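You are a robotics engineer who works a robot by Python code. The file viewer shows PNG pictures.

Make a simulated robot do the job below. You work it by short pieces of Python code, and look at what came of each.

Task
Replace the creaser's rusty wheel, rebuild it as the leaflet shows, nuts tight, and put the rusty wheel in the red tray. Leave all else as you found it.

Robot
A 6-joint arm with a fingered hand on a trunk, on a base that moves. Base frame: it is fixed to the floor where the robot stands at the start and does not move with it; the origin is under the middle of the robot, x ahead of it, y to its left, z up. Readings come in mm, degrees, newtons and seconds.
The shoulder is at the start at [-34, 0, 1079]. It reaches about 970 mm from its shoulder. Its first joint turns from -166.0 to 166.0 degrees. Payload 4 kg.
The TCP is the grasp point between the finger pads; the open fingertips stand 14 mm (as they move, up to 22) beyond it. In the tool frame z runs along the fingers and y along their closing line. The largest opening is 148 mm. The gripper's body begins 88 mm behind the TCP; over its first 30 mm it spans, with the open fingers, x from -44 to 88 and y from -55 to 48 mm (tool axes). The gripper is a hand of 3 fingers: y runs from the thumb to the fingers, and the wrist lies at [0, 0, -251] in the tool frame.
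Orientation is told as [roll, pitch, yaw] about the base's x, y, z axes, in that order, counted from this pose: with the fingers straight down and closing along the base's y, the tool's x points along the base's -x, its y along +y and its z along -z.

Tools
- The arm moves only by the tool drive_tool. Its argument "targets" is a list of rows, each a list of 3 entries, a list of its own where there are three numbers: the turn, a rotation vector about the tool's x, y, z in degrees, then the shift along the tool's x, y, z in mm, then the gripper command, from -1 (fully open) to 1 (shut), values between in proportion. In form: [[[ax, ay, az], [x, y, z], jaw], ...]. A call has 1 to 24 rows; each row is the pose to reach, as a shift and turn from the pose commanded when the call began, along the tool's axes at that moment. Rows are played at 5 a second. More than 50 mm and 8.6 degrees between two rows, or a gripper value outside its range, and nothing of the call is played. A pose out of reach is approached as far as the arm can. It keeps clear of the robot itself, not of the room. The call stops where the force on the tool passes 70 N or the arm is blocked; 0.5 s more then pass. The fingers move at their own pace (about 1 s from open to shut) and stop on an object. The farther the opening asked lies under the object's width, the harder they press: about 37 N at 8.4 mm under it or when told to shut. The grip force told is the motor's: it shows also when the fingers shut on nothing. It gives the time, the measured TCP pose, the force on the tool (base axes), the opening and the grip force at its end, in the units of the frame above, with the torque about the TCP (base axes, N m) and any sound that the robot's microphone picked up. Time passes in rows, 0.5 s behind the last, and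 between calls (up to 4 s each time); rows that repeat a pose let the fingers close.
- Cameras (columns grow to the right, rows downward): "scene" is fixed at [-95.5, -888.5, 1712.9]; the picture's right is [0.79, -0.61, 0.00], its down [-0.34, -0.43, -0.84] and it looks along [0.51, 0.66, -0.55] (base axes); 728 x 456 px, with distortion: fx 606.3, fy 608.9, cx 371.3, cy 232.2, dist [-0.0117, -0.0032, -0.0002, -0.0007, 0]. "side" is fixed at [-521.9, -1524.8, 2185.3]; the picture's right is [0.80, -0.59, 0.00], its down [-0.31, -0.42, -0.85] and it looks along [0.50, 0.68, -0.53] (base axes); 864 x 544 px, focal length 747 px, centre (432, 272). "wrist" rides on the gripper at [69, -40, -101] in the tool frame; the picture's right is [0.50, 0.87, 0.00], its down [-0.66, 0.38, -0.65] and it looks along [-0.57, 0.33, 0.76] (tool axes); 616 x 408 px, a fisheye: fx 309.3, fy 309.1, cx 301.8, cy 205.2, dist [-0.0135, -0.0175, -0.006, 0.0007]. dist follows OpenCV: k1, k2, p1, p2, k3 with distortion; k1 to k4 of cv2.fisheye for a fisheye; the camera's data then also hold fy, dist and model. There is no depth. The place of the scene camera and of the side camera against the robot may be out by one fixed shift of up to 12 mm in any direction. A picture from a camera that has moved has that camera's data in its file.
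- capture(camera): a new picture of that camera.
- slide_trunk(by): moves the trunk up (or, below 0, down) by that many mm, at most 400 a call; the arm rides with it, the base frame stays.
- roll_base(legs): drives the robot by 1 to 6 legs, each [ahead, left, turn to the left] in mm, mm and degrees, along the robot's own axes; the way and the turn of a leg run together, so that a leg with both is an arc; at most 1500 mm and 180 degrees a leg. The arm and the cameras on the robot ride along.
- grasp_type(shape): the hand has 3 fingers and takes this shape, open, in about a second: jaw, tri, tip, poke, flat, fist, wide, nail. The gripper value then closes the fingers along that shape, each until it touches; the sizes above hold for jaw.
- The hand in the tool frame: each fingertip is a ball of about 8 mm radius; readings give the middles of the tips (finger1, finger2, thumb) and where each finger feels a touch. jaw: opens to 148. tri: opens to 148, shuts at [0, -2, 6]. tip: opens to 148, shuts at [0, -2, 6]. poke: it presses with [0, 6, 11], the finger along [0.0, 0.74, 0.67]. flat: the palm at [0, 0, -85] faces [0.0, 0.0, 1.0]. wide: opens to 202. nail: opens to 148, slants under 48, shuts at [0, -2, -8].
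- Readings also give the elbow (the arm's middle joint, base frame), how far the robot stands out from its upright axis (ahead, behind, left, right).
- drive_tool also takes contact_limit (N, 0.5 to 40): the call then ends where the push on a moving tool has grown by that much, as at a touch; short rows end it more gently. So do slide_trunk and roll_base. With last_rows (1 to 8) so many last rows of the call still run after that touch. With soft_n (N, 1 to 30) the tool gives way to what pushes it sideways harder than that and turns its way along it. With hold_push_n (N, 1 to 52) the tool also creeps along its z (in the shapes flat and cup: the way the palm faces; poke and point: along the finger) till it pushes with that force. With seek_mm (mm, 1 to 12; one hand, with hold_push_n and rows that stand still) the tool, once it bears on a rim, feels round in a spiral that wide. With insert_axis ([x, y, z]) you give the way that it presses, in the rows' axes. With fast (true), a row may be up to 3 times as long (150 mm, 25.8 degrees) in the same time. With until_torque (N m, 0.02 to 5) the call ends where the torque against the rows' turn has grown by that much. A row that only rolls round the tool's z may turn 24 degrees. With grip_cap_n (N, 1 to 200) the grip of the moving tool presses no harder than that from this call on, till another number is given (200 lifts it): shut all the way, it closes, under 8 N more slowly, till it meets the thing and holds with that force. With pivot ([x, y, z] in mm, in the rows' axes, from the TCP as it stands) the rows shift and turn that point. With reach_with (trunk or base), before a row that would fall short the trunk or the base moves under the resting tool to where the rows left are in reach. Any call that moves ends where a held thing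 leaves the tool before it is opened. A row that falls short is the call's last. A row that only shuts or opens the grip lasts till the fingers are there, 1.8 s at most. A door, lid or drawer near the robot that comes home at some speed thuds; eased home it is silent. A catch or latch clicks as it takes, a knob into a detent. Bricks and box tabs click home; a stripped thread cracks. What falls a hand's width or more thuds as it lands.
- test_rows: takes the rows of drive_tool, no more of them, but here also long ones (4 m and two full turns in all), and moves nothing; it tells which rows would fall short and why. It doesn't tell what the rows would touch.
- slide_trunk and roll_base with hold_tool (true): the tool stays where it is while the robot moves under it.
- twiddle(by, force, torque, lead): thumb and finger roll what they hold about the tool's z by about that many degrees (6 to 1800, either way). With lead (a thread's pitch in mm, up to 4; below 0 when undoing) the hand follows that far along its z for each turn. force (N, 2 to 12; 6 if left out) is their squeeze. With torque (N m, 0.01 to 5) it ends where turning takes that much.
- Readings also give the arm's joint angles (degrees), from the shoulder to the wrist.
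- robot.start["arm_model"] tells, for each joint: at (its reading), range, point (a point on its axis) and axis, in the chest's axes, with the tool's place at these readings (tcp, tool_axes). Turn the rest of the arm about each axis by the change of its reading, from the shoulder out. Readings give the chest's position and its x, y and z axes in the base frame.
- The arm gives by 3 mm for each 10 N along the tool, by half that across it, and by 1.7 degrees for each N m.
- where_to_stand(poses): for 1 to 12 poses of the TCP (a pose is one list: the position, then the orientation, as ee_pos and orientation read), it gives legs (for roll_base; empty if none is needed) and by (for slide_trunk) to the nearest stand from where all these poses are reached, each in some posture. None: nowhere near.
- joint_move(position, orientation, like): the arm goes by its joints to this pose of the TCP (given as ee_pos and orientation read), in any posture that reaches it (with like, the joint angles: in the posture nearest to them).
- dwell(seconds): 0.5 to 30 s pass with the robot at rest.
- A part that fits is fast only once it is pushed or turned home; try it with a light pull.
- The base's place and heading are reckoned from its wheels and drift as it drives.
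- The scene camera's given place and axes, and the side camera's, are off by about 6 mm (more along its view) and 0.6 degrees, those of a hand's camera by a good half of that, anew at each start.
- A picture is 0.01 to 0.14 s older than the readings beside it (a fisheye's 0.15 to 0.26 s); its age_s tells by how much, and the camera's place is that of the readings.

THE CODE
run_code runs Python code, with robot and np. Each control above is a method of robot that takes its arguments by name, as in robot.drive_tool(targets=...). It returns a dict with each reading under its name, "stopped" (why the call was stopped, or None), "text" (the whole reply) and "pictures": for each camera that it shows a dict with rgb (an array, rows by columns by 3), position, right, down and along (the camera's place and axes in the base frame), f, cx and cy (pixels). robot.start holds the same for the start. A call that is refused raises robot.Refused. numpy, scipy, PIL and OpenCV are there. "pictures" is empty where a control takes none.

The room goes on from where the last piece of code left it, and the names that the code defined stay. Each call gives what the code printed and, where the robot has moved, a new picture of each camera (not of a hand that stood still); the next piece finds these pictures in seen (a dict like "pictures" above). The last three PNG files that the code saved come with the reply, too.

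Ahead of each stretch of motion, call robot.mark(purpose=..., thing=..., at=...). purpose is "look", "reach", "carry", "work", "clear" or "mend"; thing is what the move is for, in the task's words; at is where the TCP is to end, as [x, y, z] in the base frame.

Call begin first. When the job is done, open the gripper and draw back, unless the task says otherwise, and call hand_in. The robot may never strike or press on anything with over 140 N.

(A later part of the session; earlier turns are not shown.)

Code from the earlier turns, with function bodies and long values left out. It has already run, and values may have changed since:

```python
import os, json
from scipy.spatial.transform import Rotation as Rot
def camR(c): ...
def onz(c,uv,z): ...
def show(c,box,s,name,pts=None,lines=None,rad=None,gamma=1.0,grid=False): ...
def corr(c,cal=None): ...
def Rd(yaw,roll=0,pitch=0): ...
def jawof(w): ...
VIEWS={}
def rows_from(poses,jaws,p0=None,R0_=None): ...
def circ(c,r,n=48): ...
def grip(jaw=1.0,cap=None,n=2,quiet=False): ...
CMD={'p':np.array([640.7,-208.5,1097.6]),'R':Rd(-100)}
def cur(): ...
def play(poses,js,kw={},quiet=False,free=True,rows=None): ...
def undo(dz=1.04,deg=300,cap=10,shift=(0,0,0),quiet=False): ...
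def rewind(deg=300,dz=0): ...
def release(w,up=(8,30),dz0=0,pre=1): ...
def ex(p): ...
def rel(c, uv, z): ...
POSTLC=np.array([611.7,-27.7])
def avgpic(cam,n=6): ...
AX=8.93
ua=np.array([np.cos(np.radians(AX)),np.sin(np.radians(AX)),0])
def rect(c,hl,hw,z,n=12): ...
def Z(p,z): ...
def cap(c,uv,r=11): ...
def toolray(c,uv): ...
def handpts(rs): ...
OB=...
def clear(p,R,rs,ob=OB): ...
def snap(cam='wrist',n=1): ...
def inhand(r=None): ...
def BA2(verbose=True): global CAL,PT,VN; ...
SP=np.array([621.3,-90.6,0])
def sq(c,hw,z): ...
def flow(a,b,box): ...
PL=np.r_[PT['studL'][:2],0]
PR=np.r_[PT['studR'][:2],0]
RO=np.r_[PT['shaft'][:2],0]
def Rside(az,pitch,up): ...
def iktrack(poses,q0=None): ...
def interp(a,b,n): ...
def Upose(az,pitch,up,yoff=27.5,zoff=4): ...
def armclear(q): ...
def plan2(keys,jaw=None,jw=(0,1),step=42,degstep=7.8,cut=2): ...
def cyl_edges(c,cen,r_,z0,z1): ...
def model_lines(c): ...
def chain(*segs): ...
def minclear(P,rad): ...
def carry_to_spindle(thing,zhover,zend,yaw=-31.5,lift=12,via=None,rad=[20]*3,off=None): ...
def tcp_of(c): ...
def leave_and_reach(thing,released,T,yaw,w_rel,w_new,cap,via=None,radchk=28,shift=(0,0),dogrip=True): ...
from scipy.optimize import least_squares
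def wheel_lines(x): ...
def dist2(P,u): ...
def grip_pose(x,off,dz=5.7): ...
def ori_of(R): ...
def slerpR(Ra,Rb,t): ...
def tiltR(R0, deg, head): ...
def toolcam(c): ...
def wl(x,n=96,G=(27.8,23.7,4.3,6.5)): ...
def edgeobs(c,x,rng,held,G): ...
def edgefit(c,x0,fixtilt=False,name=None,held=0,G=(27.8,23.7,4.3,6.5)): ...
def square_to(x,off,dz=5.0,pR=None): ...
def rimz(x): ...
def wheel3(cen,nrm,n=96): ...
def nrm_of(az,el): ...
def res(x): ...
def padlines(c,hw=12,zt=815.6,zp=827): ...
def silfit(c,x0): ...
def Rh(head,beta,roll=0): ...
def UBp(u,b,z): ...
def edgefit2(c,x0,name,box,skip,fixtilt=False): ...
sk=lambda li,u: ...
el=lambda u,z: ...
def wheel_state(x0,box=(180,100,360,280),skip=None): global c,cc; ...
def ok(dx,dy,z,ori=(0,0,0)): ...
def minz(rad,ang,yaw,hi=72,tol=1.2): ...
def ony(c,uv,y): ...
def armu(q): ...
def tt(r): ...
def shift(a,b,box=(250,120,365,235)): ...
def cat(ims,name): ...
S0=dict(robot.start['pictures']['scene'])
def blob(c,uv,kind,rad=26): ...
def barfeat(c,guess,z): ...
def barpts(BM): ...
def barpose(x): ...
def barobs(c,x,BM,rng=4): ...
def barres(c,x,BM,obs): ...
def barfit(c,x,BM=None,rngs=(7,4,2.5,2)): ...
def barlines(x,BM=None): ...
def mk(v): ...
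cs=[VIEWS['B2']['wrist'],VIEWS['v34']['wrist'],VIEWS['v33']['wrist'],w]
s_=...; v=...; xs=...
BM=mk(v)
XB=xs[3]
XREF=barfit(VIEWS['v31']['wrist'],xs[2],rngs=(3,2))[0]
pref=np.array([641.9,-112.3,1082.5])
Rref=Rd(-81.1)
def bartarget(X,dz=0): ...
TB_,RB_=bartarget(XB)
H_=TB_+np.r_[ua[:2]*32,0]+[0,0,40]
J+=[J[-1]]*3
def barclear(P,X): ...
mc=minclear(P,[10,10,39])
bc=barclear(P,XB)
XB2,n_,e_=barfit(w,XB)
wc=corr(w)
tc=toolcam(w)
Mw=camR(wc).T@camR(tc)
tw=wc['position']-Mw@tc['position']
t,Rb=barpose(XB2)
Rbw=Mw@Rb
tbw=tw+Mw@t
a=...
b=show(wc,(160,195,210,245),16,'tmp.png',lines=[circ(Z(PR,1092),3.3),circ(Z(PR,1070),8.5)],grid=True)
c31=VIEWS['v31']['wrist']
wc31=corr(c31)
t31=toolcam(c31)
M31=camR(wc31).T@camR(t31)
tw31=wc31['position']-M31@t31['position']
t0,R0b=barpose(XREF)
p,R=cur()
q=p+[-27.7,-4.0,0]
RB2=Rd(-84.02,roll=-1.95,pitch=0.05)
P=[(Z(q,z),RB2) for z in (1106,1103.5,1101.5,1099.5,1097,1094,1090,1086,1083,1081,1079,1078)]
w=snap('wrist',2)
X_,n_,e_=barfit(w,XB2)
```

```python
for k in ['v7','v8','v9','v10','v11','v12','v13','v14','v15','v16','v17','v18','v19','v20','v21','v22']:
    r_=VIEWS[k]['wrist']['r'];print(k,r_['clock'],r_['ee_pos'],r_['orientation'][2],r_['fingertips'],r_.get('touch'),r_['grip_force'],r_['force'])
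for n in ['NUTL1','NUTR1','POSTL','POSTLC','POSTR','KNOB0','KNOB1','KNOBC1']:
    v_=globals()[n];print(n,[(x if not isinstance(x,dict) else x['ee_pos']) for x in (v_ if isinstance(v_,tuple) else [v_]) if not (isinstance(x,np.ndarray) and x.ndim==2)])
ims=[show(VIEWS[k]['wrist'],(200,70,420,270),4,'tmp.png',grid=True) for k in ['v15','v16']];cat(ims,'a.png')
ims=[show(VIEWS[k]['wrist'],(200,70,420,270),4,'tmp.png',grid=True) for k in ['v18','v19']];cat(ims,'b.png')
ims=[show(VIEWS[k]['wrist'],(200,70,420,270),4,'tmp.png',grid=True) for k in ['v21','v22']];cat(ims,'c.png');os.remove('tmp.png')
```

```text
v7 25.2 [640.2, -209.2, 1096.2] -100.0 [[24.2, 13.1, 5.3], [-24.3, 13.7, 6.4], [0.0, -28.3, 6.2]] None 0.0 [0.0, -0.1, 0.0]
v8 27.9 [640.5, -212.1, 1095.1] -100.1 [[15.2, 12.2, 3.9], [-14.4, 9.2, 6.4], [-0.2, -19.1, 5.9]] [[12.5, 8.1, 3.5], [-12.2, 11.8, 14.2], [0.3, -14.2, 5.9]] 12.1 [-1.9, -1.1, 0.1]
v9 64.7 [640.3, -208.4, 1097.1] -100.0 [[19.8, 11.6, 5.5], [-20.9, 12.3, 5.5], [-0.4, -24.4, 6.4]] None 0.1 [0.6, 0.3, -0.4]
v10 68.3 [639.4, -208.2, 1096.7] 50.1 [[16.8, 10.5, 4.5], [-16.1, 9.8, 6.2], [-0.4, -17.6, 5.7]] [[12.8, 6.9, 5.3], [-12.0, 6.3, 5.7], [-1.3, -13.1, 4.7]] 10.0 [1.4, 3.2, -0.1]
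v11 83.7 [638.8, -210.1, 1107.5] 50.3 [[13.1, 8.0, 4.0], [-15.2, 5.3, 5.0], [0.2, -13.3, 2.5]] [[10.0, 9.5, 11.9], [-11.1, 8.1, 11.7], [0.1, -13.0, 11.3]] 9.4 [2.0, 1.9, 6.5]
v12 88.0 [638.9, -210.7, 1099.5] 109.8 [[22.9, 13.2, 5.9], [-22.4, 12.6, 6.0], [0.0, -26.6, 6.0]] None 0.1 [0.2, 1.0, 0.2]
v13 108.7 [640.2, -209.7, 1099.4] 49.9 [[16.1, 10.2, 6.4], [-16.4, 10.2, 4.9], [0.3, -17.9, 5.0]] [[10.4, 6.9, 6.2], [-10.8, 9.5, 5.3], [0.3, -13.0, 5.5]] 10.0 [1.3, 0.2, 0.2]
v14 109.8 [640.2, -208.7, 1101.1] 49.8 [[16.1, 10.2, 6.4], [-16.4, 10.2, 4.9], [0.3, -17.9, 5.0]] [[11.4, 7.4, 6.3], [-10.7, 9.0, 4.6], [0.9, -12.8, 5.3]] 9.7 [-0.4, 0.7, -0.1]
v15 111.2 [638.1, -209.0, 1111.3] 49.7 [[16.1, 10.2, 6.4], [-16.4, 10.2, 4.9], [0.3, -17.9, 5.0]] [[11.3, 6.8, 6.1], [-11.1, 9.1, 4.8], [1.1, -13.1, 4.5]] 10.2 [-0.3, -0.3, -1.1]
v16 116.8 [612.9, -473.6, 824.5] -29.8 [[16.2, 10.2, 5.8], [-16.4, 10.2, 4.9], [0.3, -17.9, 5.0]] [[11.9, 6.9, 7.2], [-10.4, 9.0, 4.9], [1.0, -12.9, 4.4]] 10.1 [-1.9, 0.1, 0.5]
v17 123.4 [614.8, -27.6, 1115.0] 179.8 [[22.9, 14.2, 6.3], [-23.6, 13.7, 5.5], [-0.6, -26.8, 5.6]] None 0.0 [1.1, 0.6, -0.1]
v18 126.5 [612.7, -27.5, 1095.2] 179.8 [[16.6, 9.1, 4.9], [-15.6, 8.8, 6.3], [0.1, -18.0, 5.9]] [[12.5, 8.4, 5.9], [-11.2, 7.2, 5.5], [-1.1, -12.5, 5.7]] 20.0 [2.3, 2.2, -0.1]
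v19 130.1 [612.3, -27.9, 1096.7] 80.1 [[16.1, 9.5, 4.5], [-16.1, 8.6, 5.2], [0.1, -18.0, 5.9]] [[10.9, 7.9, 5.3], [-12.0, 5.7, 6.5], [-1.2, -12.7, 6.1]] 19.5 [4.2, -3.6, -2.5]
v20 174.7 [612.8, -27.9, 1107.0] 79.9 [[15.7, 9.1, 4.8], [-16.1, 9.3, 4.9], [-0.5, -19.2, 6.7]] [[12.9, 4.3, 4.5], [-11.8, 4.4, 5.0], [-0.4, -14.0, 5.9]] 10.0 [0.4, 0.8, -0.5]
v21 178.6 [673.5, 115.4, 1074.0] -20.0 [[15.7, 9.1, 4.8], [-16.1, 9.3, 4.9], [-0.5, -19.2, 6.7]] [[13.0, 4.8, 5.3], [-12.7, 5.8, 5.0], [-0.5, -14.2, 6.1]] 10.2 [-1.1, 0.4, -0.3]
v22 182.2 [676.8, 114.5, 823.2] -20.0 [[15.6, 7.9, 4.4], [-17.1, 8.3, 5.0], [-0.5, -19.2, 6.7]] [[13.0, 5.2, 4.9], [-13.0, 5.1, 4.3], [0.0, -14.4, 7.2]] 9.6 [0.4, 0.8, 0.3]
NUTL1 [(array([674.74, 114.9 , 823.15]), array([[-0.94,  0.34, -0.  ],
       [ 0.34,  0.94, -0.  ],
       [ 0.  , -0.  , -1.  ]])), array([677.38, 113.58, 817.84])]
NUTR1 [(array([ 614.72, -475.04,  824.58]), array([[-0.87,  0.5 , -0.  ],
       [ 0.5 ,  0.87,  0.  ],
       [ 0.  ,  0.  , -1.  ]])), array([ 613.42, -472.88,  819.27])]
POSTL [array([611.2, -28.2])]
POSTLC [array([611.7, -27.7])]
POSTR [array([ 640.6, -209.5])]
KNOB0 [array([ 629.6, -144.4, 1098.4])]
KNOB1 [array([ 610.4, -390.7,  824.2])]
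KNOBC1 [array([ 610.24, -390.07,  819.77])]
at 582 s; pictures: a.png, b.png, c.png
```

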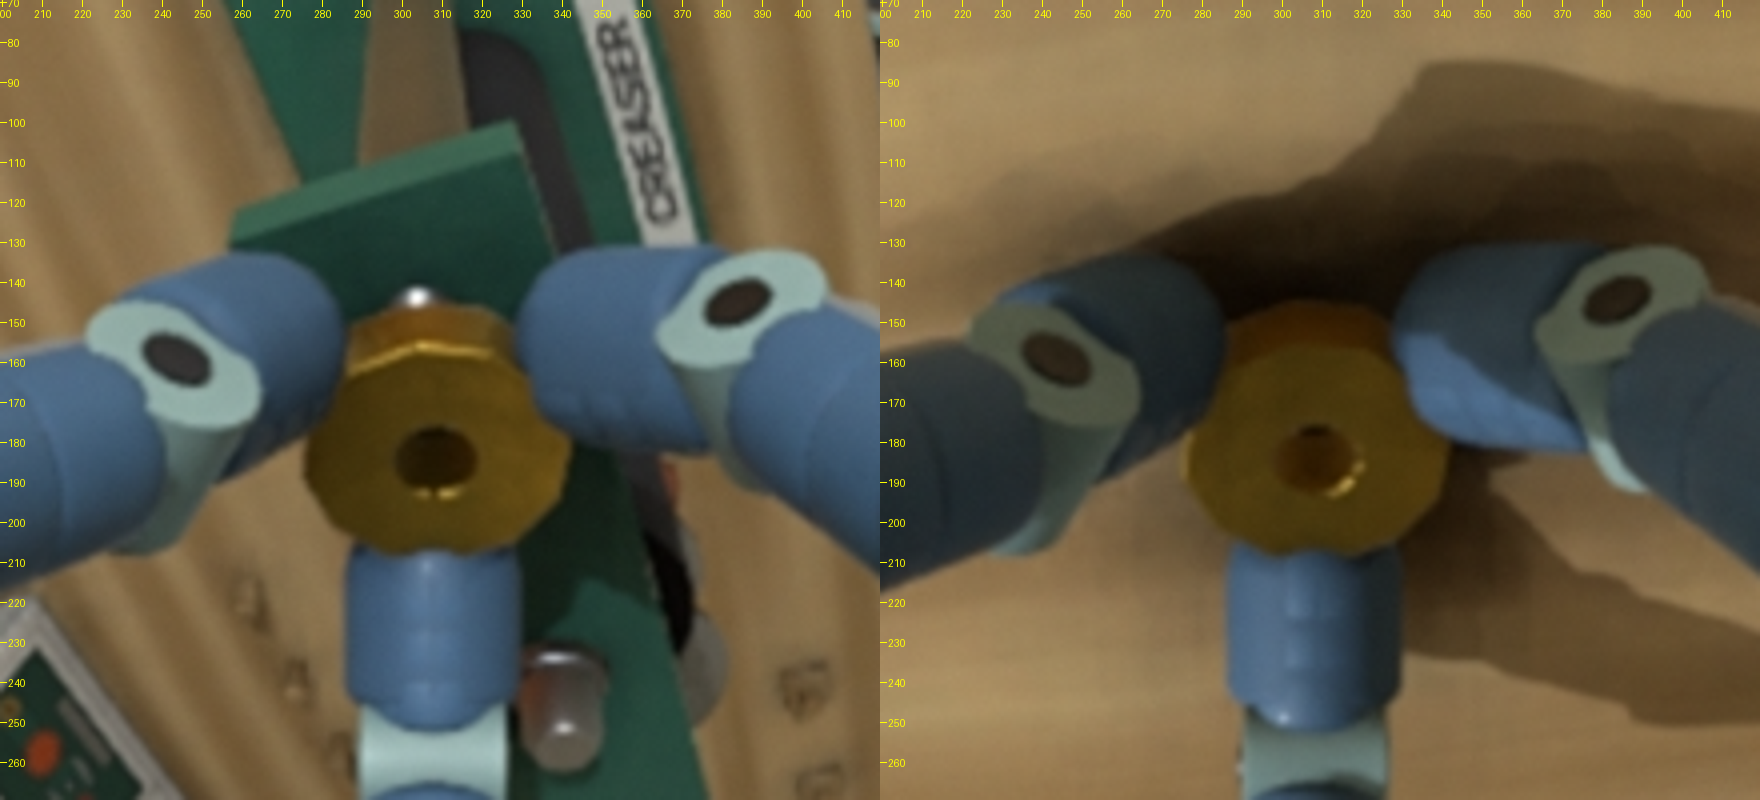

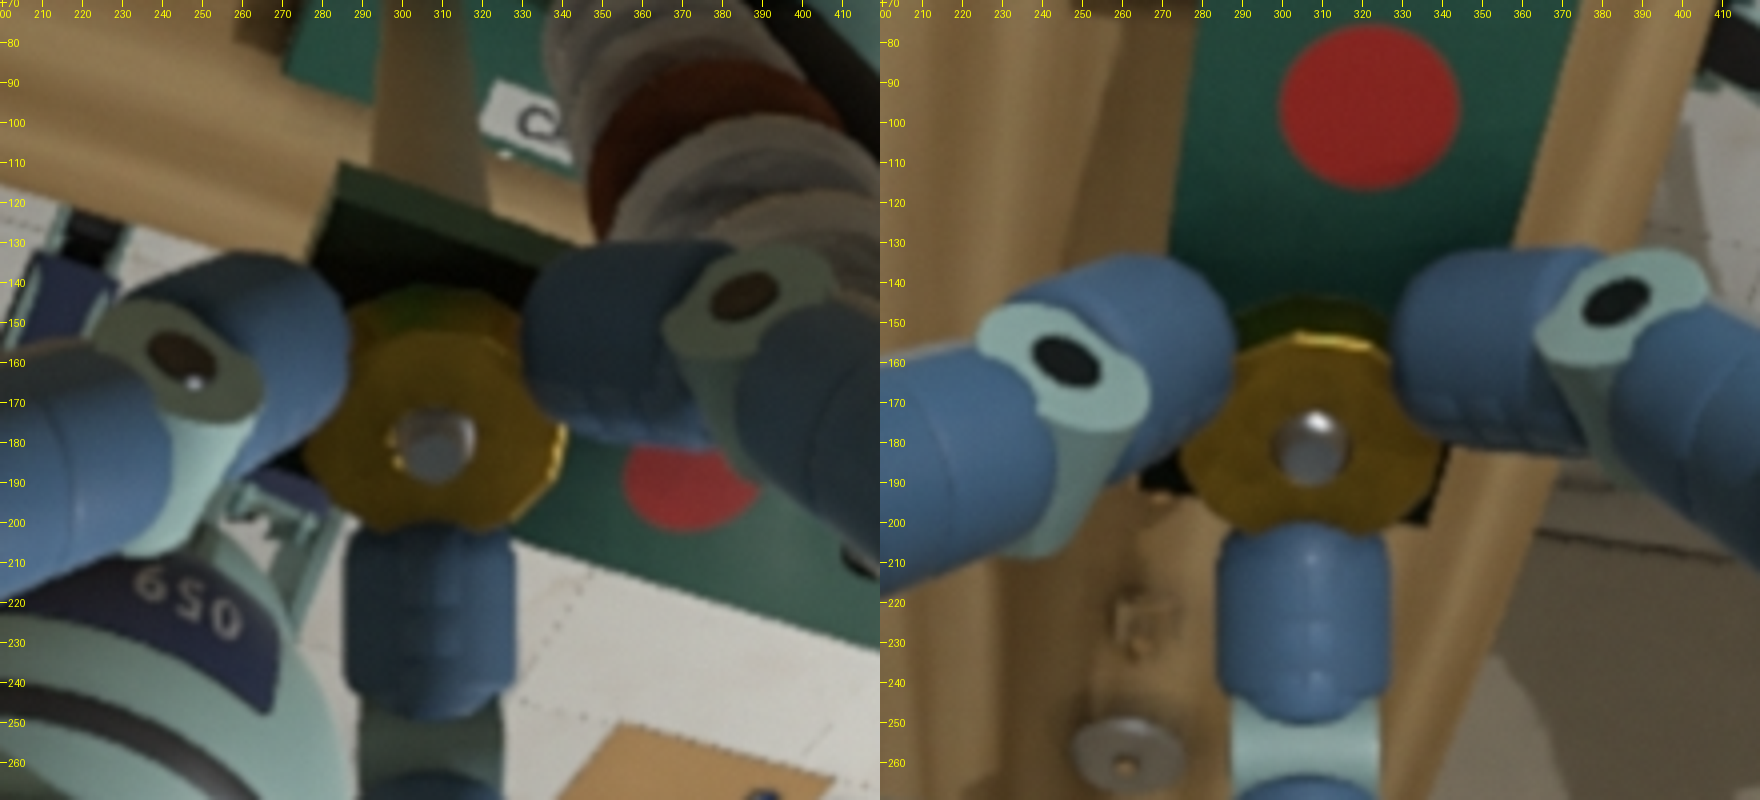

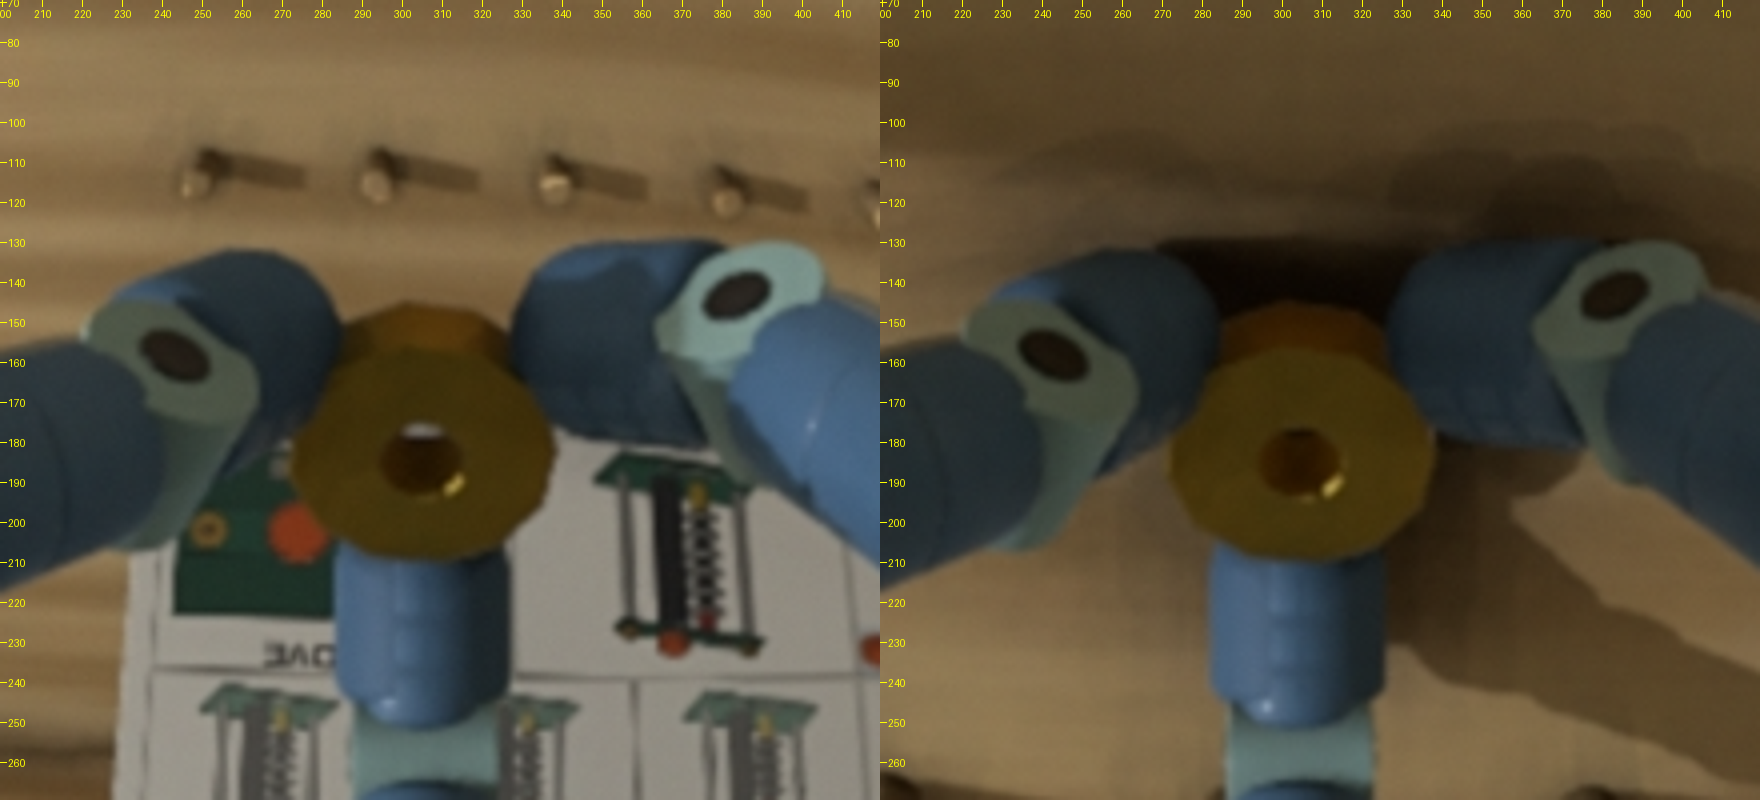

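```python
OB['bar1']=(np.array([611.8,-28.4,0]),1070,1081,25.);OB['bar2']=(np.array([625.6,-119,0]),1070,1081,19.);OB['bar3']=(np.array([639.5,-209.9,0]),1070,1081,25.)
p,R=cur();p=p+[0,0,2.0];j=jawof(80)
T=np.array([676.4,114.0,827.5]);RN=Rd(10)
robot.mark(purpose="clear",thing="top bar",at=[float(p[0]),float(p[1]),1125.0])
r=play([(p,R),(p+[0,0,12],R)],[j,j],free=False)
robot.mark(purpose="reach",thing="left nut",at=[676.4,114.0,823.5])
P,J=chain(([Z(p,1140),[668,70,1135],Z(T,905),T+[0,0,14]],RN,jawof(44),dict(step=44,rad=55,jw=(.15,.6),turn=(.08,.85))),([T],None,None,dict(step=8,ease=False)))
P+=[P[-1]]*2;J+=[J[-1]]*2
mc=minclear(P,[48]*3);print(len(P),{k:(v_[0]) for k,v_ in mc.items()})
assert min(v_[0] for v_ in mc.values())>5
print(robot.test_rows(targets=rows_from(P,J))['text'][:60])
r=play(P,J)
w=snap('wrist',2);wc=corr(w);s=snap('scene',3)
show(w,(200,70,420,270),4.5,'w.png',grid=True)
cat([show(s,(360,165,480,245),7,'tmp.png'),show(S0,(360,165,480,245),7,'tmp.png')],'cmp.png');os.remove('tmp.png')
```

```text
t 582.6 pos [646.1, -116.2, 1093.5] ori [-2.1, -0.1, -84.0] F [-0.2, -0.7, 0.2] T [0.01, -0.05, 0.0] w 72.9 gf 0.1 stop None {}
   tips [[29.2, 15.6, 5.1], [-26.3, 16.3, 4.5], [0.1, -56.9, 5.2]] touch None
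22 {'roller': 18.6, 'shaft': 24.5, 'postL': 48.4, 'studL': 30.2, 'postR': 48.5, 'studR': 49.5, 'spindle': 25.2, 'low': 109.3, 'bar1': 30.3, 'bar2': 5.1, 'bar3': 29.8}
every row is in reach
fingertips at the last pose, as now be
t 587.2 pos [677.9, 113.2, 827.9] ori [-0.2, 0.3, 9.9] F [0.15, 0.41, -0.23] T [0.01, -0.04, -0.01] w 43.3 gf 0.0 stop None {}
   tips [[25.4, 14.9, 5.5], [-26.2, 14.6, 6.0], [-0.2, -30.1, 5.1]] touch None
at 587 s; pictures: scene, wrist, side, w.png, cmp.png
```

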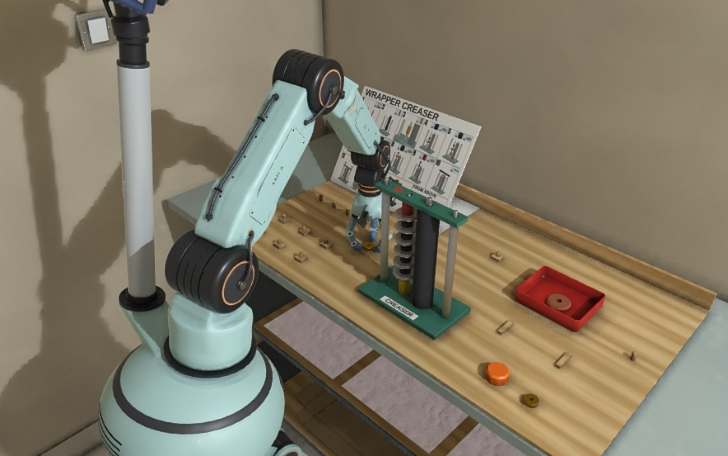

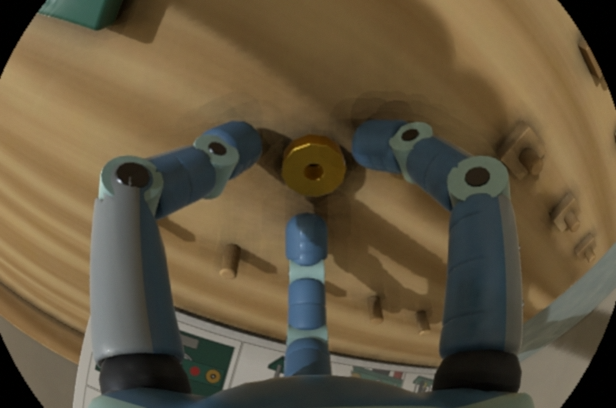

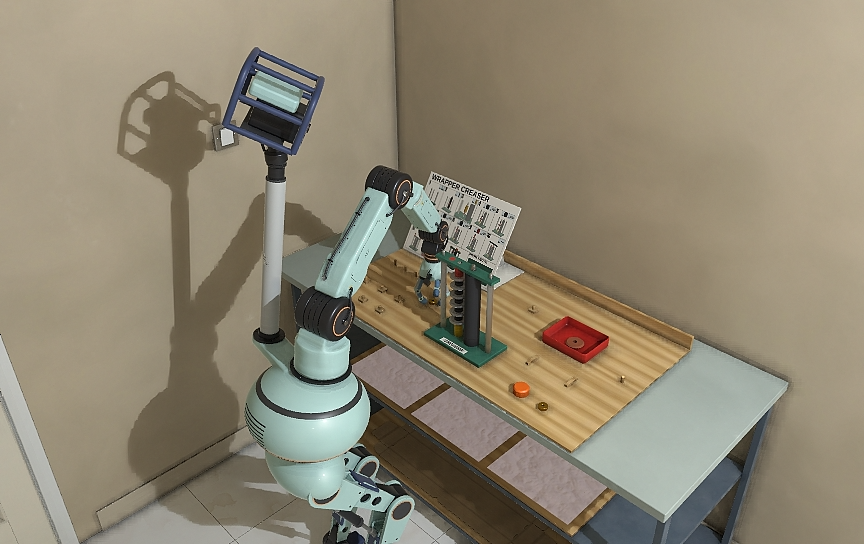

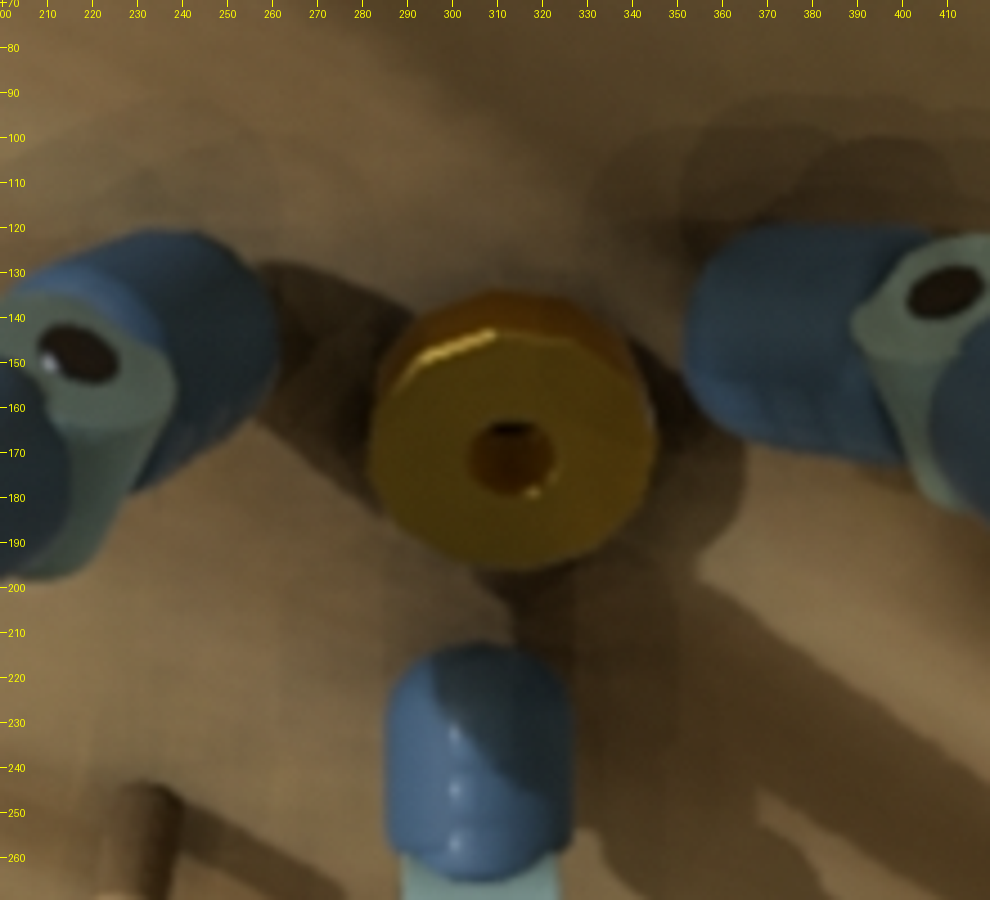

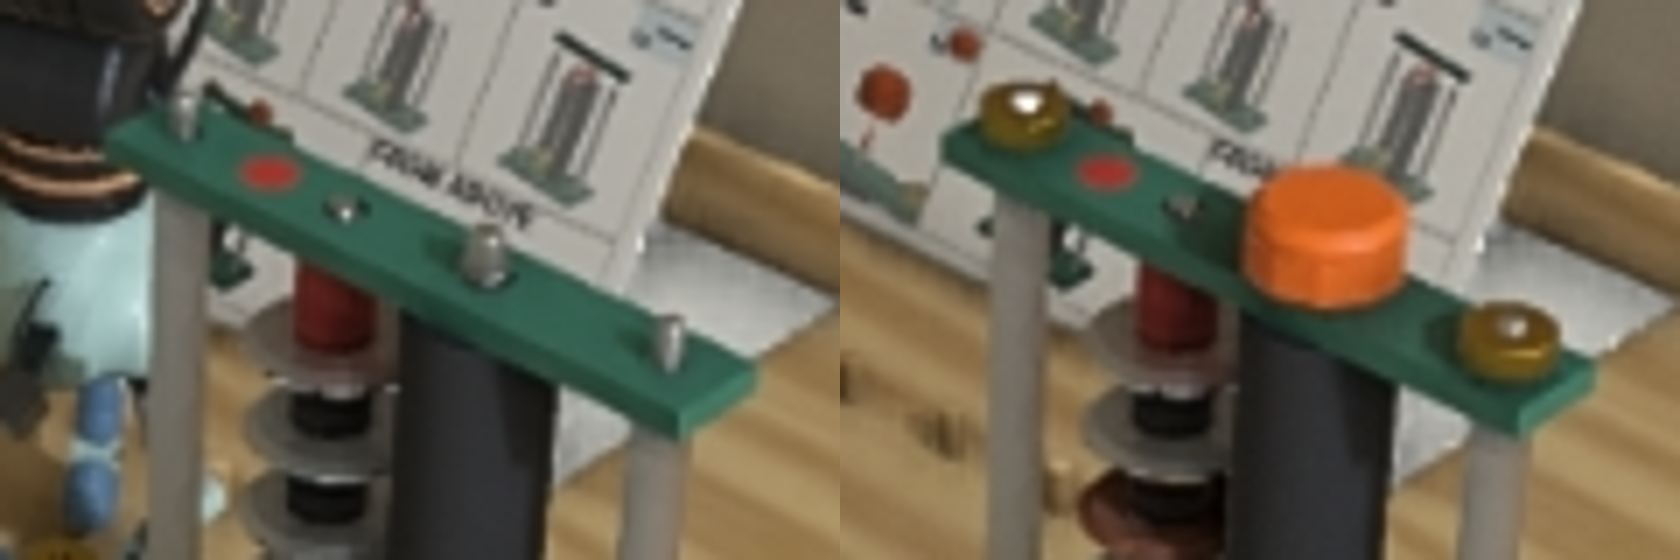

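```python
tc=toolcam(w)
for z in (2,3,4,5): print(z,onz(tc,(308,184),z),onz(tc,(305,185),z),onz(tc,(308,180),z))
e=onz(tc,(313,171.5),7.7)-onz(tc,(307,184),3.5);print(e)
p,R=cur();q=p+R@np.r_[e[:2],0]
P=[(Z(q,p[2]-1.2),R)]+[(Z(q,p[2]-d),R) for d in (2.4,3.4,4.4,5.4,6.2)]
r=play(P,[jawof(40)]*len(P),kw=dict(contact_limit=2),free=False);print(CMD['p'])
w=snap('wrist',2)
show(w,(200,70,420,270),4.5,'w.png',grid=True)
```

```text
2 [ 0.75 -0.43  2.  ] [-0.31 -1.24  2.  ] [ 2.51 -1.46  2.  ]
3 [ 0.12 -0.03  3.  ] [-0.95 -0.85  3.  ] [ 1.89 -1.08  3.  ]
4 [-0.52  0.36  4.  ] [-1.6  -0.47  4.  ] [ 1.27 -0.69  4.  ]
5 [-1.15  0.76  5.  ] [-2.24 -0.08  5.  ] [ 0.65 -0.31  5.  ]
[4.27 0.51 4.2 ]
t 589.0 pos [672.6, 113.4, 824.1] ori [-0.2, 0.2, 9.9] F [-0.3, 0.1, 0.4] T [0.0, -0.01, 0.0] w 39.7 gf 0.1 stop stopped in row 6: the force on the tool changed by as much as was asked; the commanded pose now lies on the row's line, as far along as the tool got {}
   tips [[23.9, 14.2, 6.2], [-23.5, 12.9, 5.8], [-0.1, -28.5, 6.6]] touch [None, [-22.1, 15.2, 14.8], None]
[672.55 113.52 824.12]
at 589 s; pictures: scene, wrist, side, w.png
```

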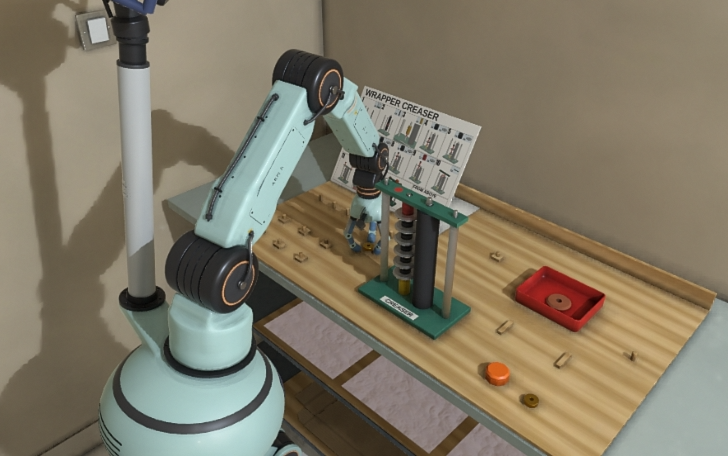

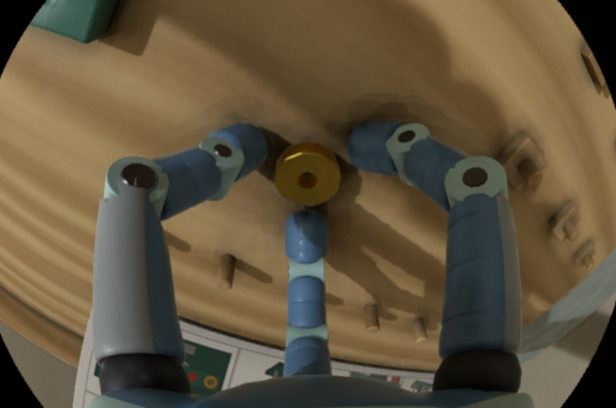

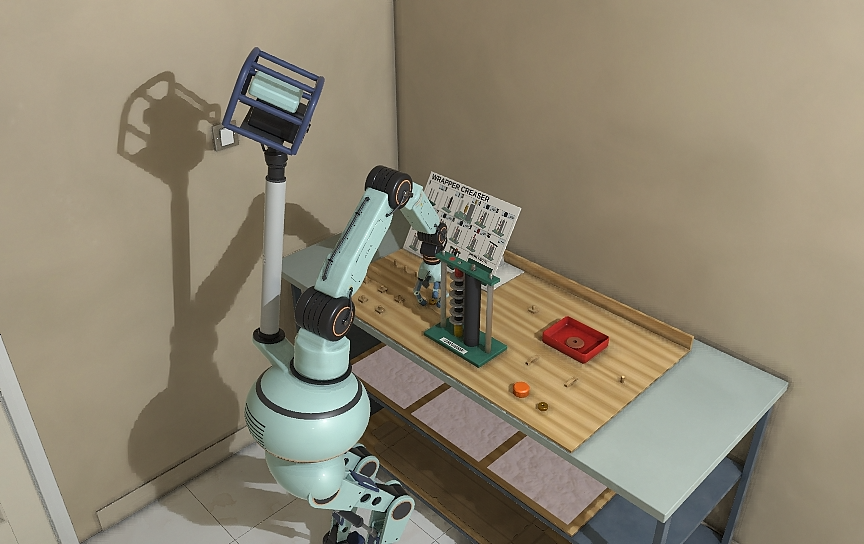

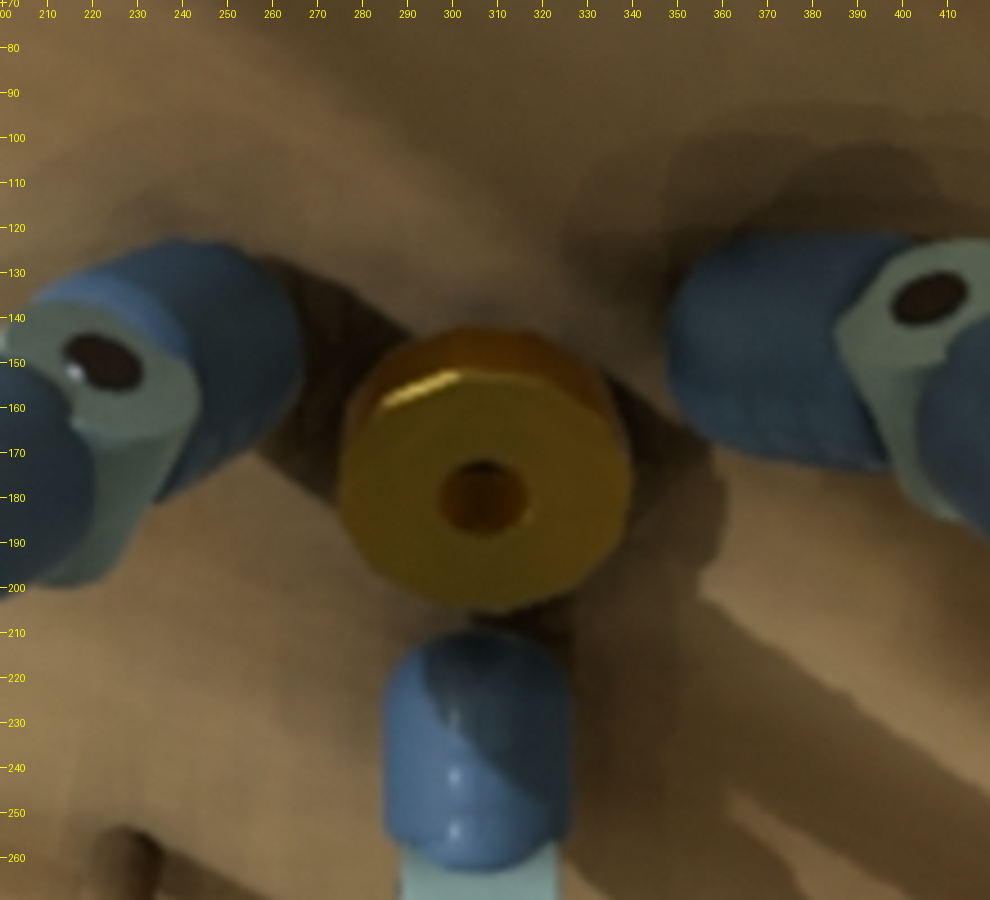

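```python
r=grip(1.0,10,n=3);tt(r);print(inhand())
w=snap('wrist',2)
show(w,(200,70,420,270),4.5,'w.png',grid=True)
```

```text
t 590.1 pos [670.8, 113.6, 825.0] ori [-0.2, 0.2, 9.9] F [-0.25, -0.26, 0.83] T [-0.04, 0.0, 0.0] w 22.2 gf 6.7 stop None {}
   tips [[17.1, 10.2, 5.3], [-18.4, 10.3, 5.8], [-0.5, -19.0, 4.9]] touch [[11.0, 6.9, 6.7], [-12.4, 8.9, 7.8], [1.0, -12.9, 5.9]]
   centre (array([671.28, 114.69, 819.66]), np.float64(20.00960374685432))
  tip r 19.9 z 5.3 touch r 13.0 lat 0.3 z 6.7
  tip r 21.1 z 5.8 touch r 15.2 lat -1.7 z 7.8
  tip r 19.0 z 4.9 touch r 12.9 lat 1.3 z 5.9
[-0.68  1.01  5.33]
at 590 s; pictures: scene, wrist, side, w.png
```

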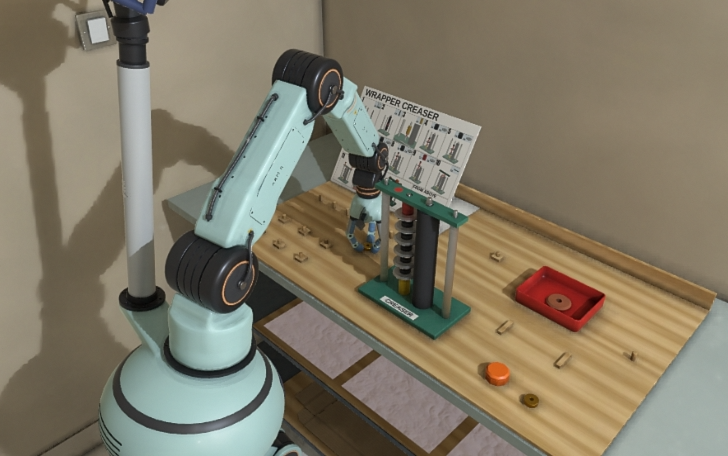

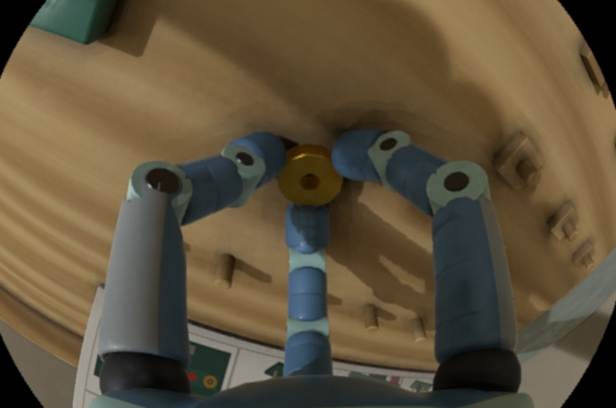

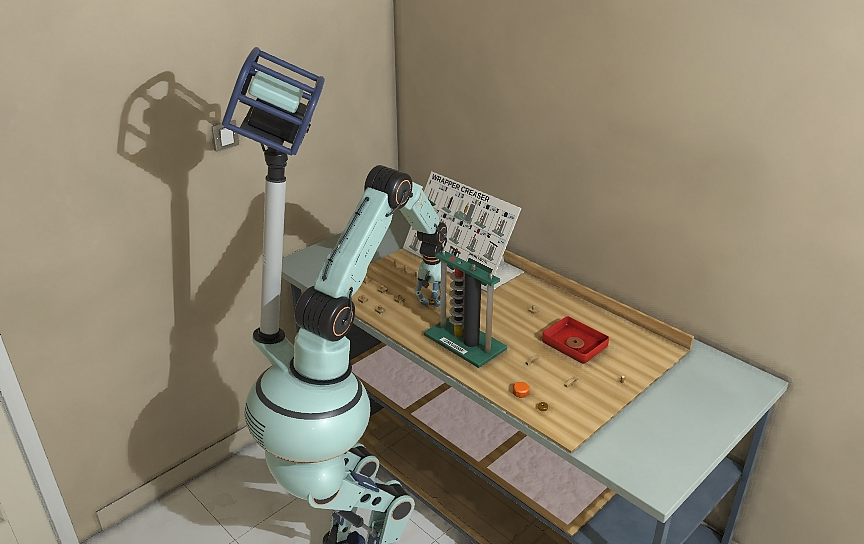

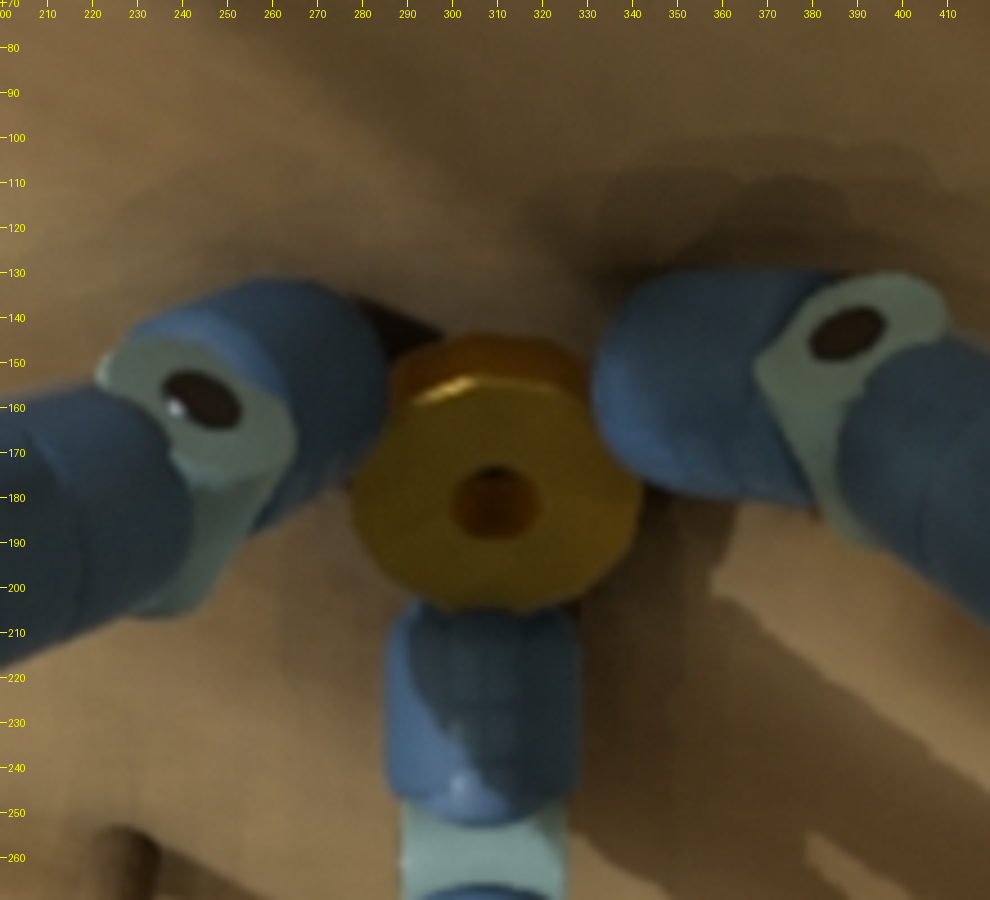

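```python
def carry_nut(thing,post,yaw,via,zh=1129,turn=(.45,.95)):
    p,R=cur()
    robot.mark(purpose="carry",thing=thing,at=[float(post[0]),float(post[1]),1100.0])
    r=play([(p+[0,0,3],R),(p+[0,0,9],R)],[1.,1.],free=False);tt(r)
    assert r['stopped'] is None and r['grip_width']>19 and sum(t is not None for t in (r.get('touch') or []))==3
    R1=Rd(yaw);o=R1@np.r_[inhand()[:2],0]*.5
    T=np.r_[np.array(post[:2])-o[:2],zh]
    P,J=chain(([Z(p,900),via,Z(T,1142)+np.r_[(np.array(via[:2])-T[:2])*.15,0],T],R1,None,dict(step=44,rad=55,turn=turn,degstep=8.2)))
    P+=[P[-1]]*3;J+=[J[-1]]*3
    mc=minclear(P,[20]*3);print(len(P),T,{k:v[0] for k,v in mc.items()})
    assert min(v[0] for v in mc.values())>10 and len(P)<=24
    print(robot.test_rows(targets=rows_from(P,J))['text'][:60])
    r=play(P,J);tt(r);return r
r=carry_nut("left nut",POSTLC,80,[660,90,1135],turn=(.2,.95))
print(r["joints allow a turn about the tool's z of"],r['joint angles'])
w=snap('wrist',3);wc=corr(w);print(tcp_of(w)[0],CMD['p'])
show(wc,(240,90,380,230),7,'w.png',lines=[circ(Z(PL,1092),3.3),circ(Z(PL,1081),4.4)],grid=True)
```

```text
t 591.0 pos [671.9, 114.1, 833.6] ori [-0.2, 0.2, 9.9] F [0.1, 0.2, 0.0] T [-0.01, -0.04, 0.0] w 23.0 gf 8.1 stop None {}
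   tips [[16.6, 10.0, 5.6], [-17.1, 9.9, 4.8], [0.6, -16.9, 5.7]] touch [[12.7, 6.6, 4.9], [-10.8, 7.6, 4.5], [2.0, -11.7, 6.4]]
  tip r 19.4 z 5.6 touch r 14.3 lat -0.9 z 4.9
  tip r 19.8 z 4.8 touch r 13.2 lat -1.2 z 4.5
  tip r 16.9 z 5.7 touch r 11.8 lat 1.6 z 6.4
16 [ 612.57  -27.97 1129.  ] {'roller': 88.4, 'shaft': 92.9, 'postL': 44.6, 'studL': 25.0, 'postR': 160.8, 'studR': 156.0, 'spindle': 52.3, 'low': 109.2, 'bar1': 25.8, 'bar2': 64.2, 'bar3': 141.9}
every row is in reach
fingertips at the last pose, as now be
t 594.4 pos [609.6, -26.2, 1128.5] ori [-0.1, -0.1, 79.8] F [-0.16, -0.14, -0.35] T [0.01, -0.02, -0.01] w 22.0 gf 9.8 stop None {}
   tips [[16.6, 10.0, 5.6], [-16.0, 10.0, 4.7], [0.6, -16.9, 5.7]] touch [[11.8, 8.1, 4.8], [-11.0, 8.0, 5.3], [1.8, -11.8, 6.3]]
  tip r 19.4 z 5.6 touch r 14.3 lat 0.8 z 4.8
  tip r 18.9 z 4.7 touch r 13.6 lat -1.0 z 5.3
  tip r 16.9 z 5.7 touch r 11.9 lat 1.4 z 6.3
[330.0, -10.0] [-7.3, -3.1, 0.0, 100.0, -1.2, 73.5, -161.8]
[ 609.39  -24.94 1126.93] [ 611.68  -27.44 1128.85]
at 594 s; pictures: scene, wrist, side, w.png
```

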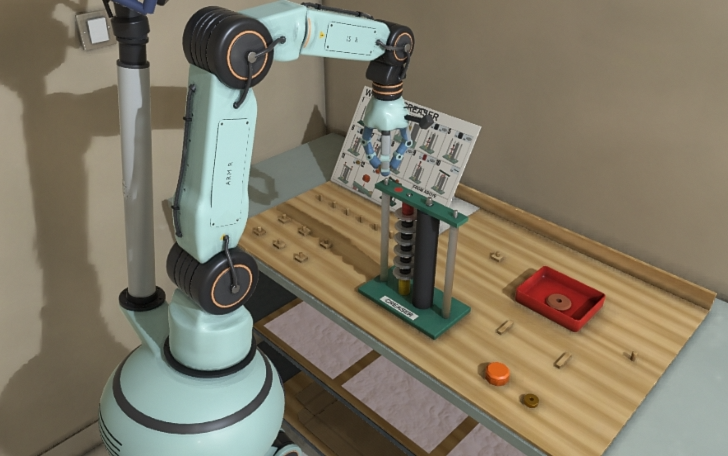

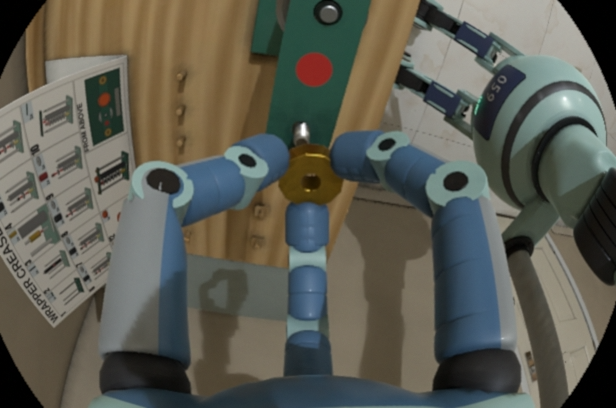

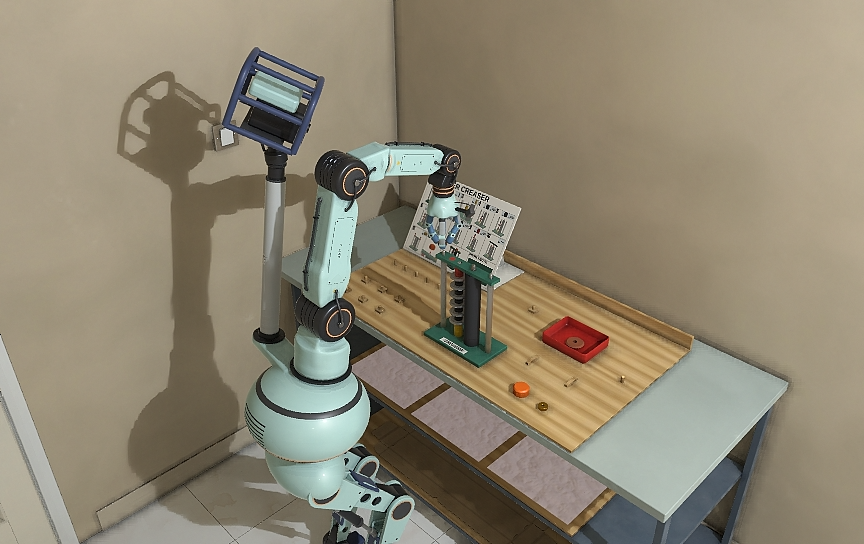

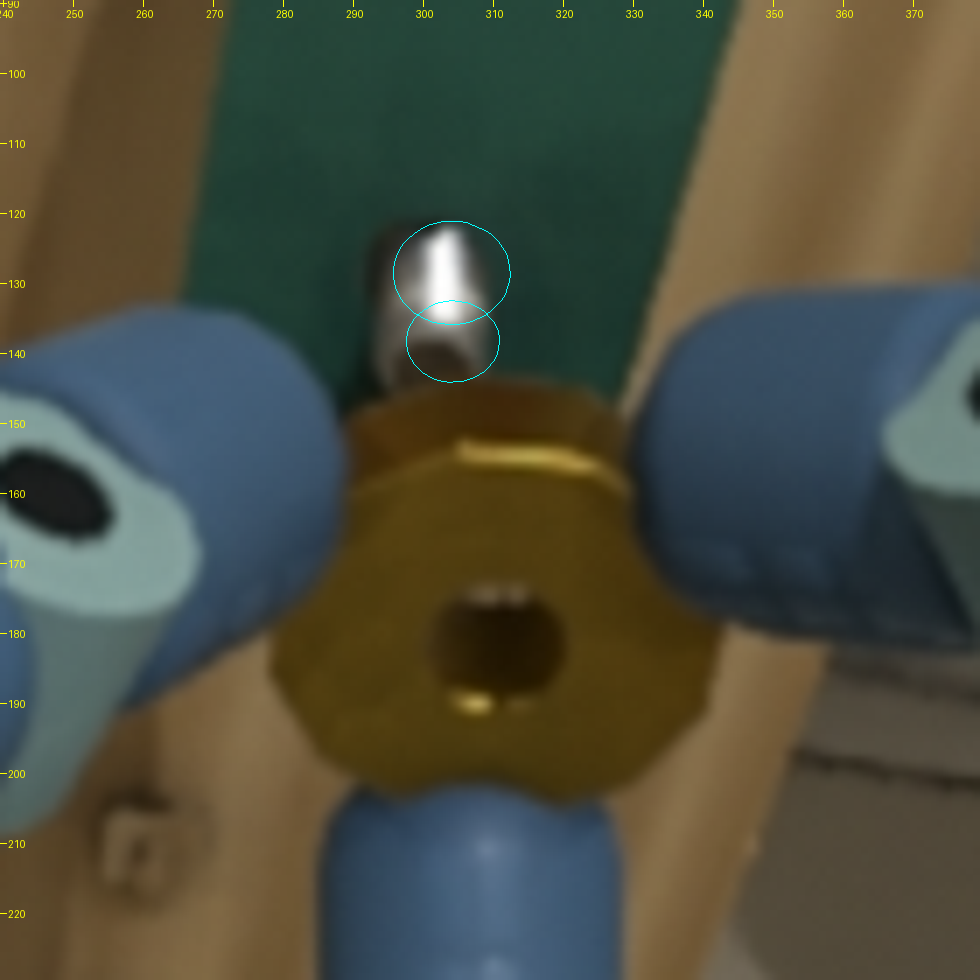

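```python
tc=toolcam(w);Mw=camR(wc).T@camR(tc);tw=wc['position']-Mw@tc['position']
Rb=Rd(AX-90-.2);x0=np.r_[Mw.T@(np.array([625.6,-119.1,1080.5])-tw),Rot.from_matrix(Mw.T@Rb).as_euler('xyz',degrees=True)]
def barfit2(c,x0,keepf,rngs=(6,4,2.5,2),wang=1.0):
    x=x0.copy();M=barpts(BM)
    for rg in rngs:
        obs=[o for o in barobs(c,x,BM,rg) if keepf(M[o[0]][0],o[3])]
        s_=least_squares(lambda x:np.r_[barres(c,x,BM,obs),wang*(x[3:5]-x0[3:5])/.3*.3],x,loss='soft_l1',f_scale=.3);x=s_.x
    return x,len(obs),np.median(abs(s_.fun))
x1,n_,e_=barfit2(w,x0,lambda X,k:X[0]>15);print(x0,x1,n_,e_)
t,Rbt=barpose(x1);stud=t+Rbt@np.array([91.75,0,0]);print('stud base in tool',stud,'by pixels',onz(tc,(300.7,129),stud[2]),onz(tc,(301,142.7),stud[2]-11.5))
# the nut: a 12-gon top with its hole
def nutlines(x,Rn=13.6,h=10):
    t=np.array(x[:3]);Q=Rot.from_euler('xyz',x[3:6],degrees=True).as_matrix()
    return [circ([0,0,0],Rn,13)@Q.T+t,circ([0,0,h],Rn,13)@Q.T+t,circ([0,0,0],4)@Q.T+t]
nc=onz(tc,(310.3,182.3),4.6);print('nut',nc,inhand())
show(tc,(240,0,380,230),4.5,'w.png',lines=barlines(x1)+nutlines(np.r_[nc,0,0,8]),grid=True,gamma=.7)
```

```text
[ 89.55 -32.51  47.68   0.13   0.02 161.14] [ 88.62 -33.23  49.19   0.08   0.03 161.83] 79 0.07785158981558692
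stud base in tool [ 1.45 -4.62 49.14] by pixels [ 0.7  -3.85 49.14] [-1.03 -2.7  37.64]
nut [0.35 0.99 4.6 ] [0.3  1.49 5.33]
at 594 s; pictures: w.png
```

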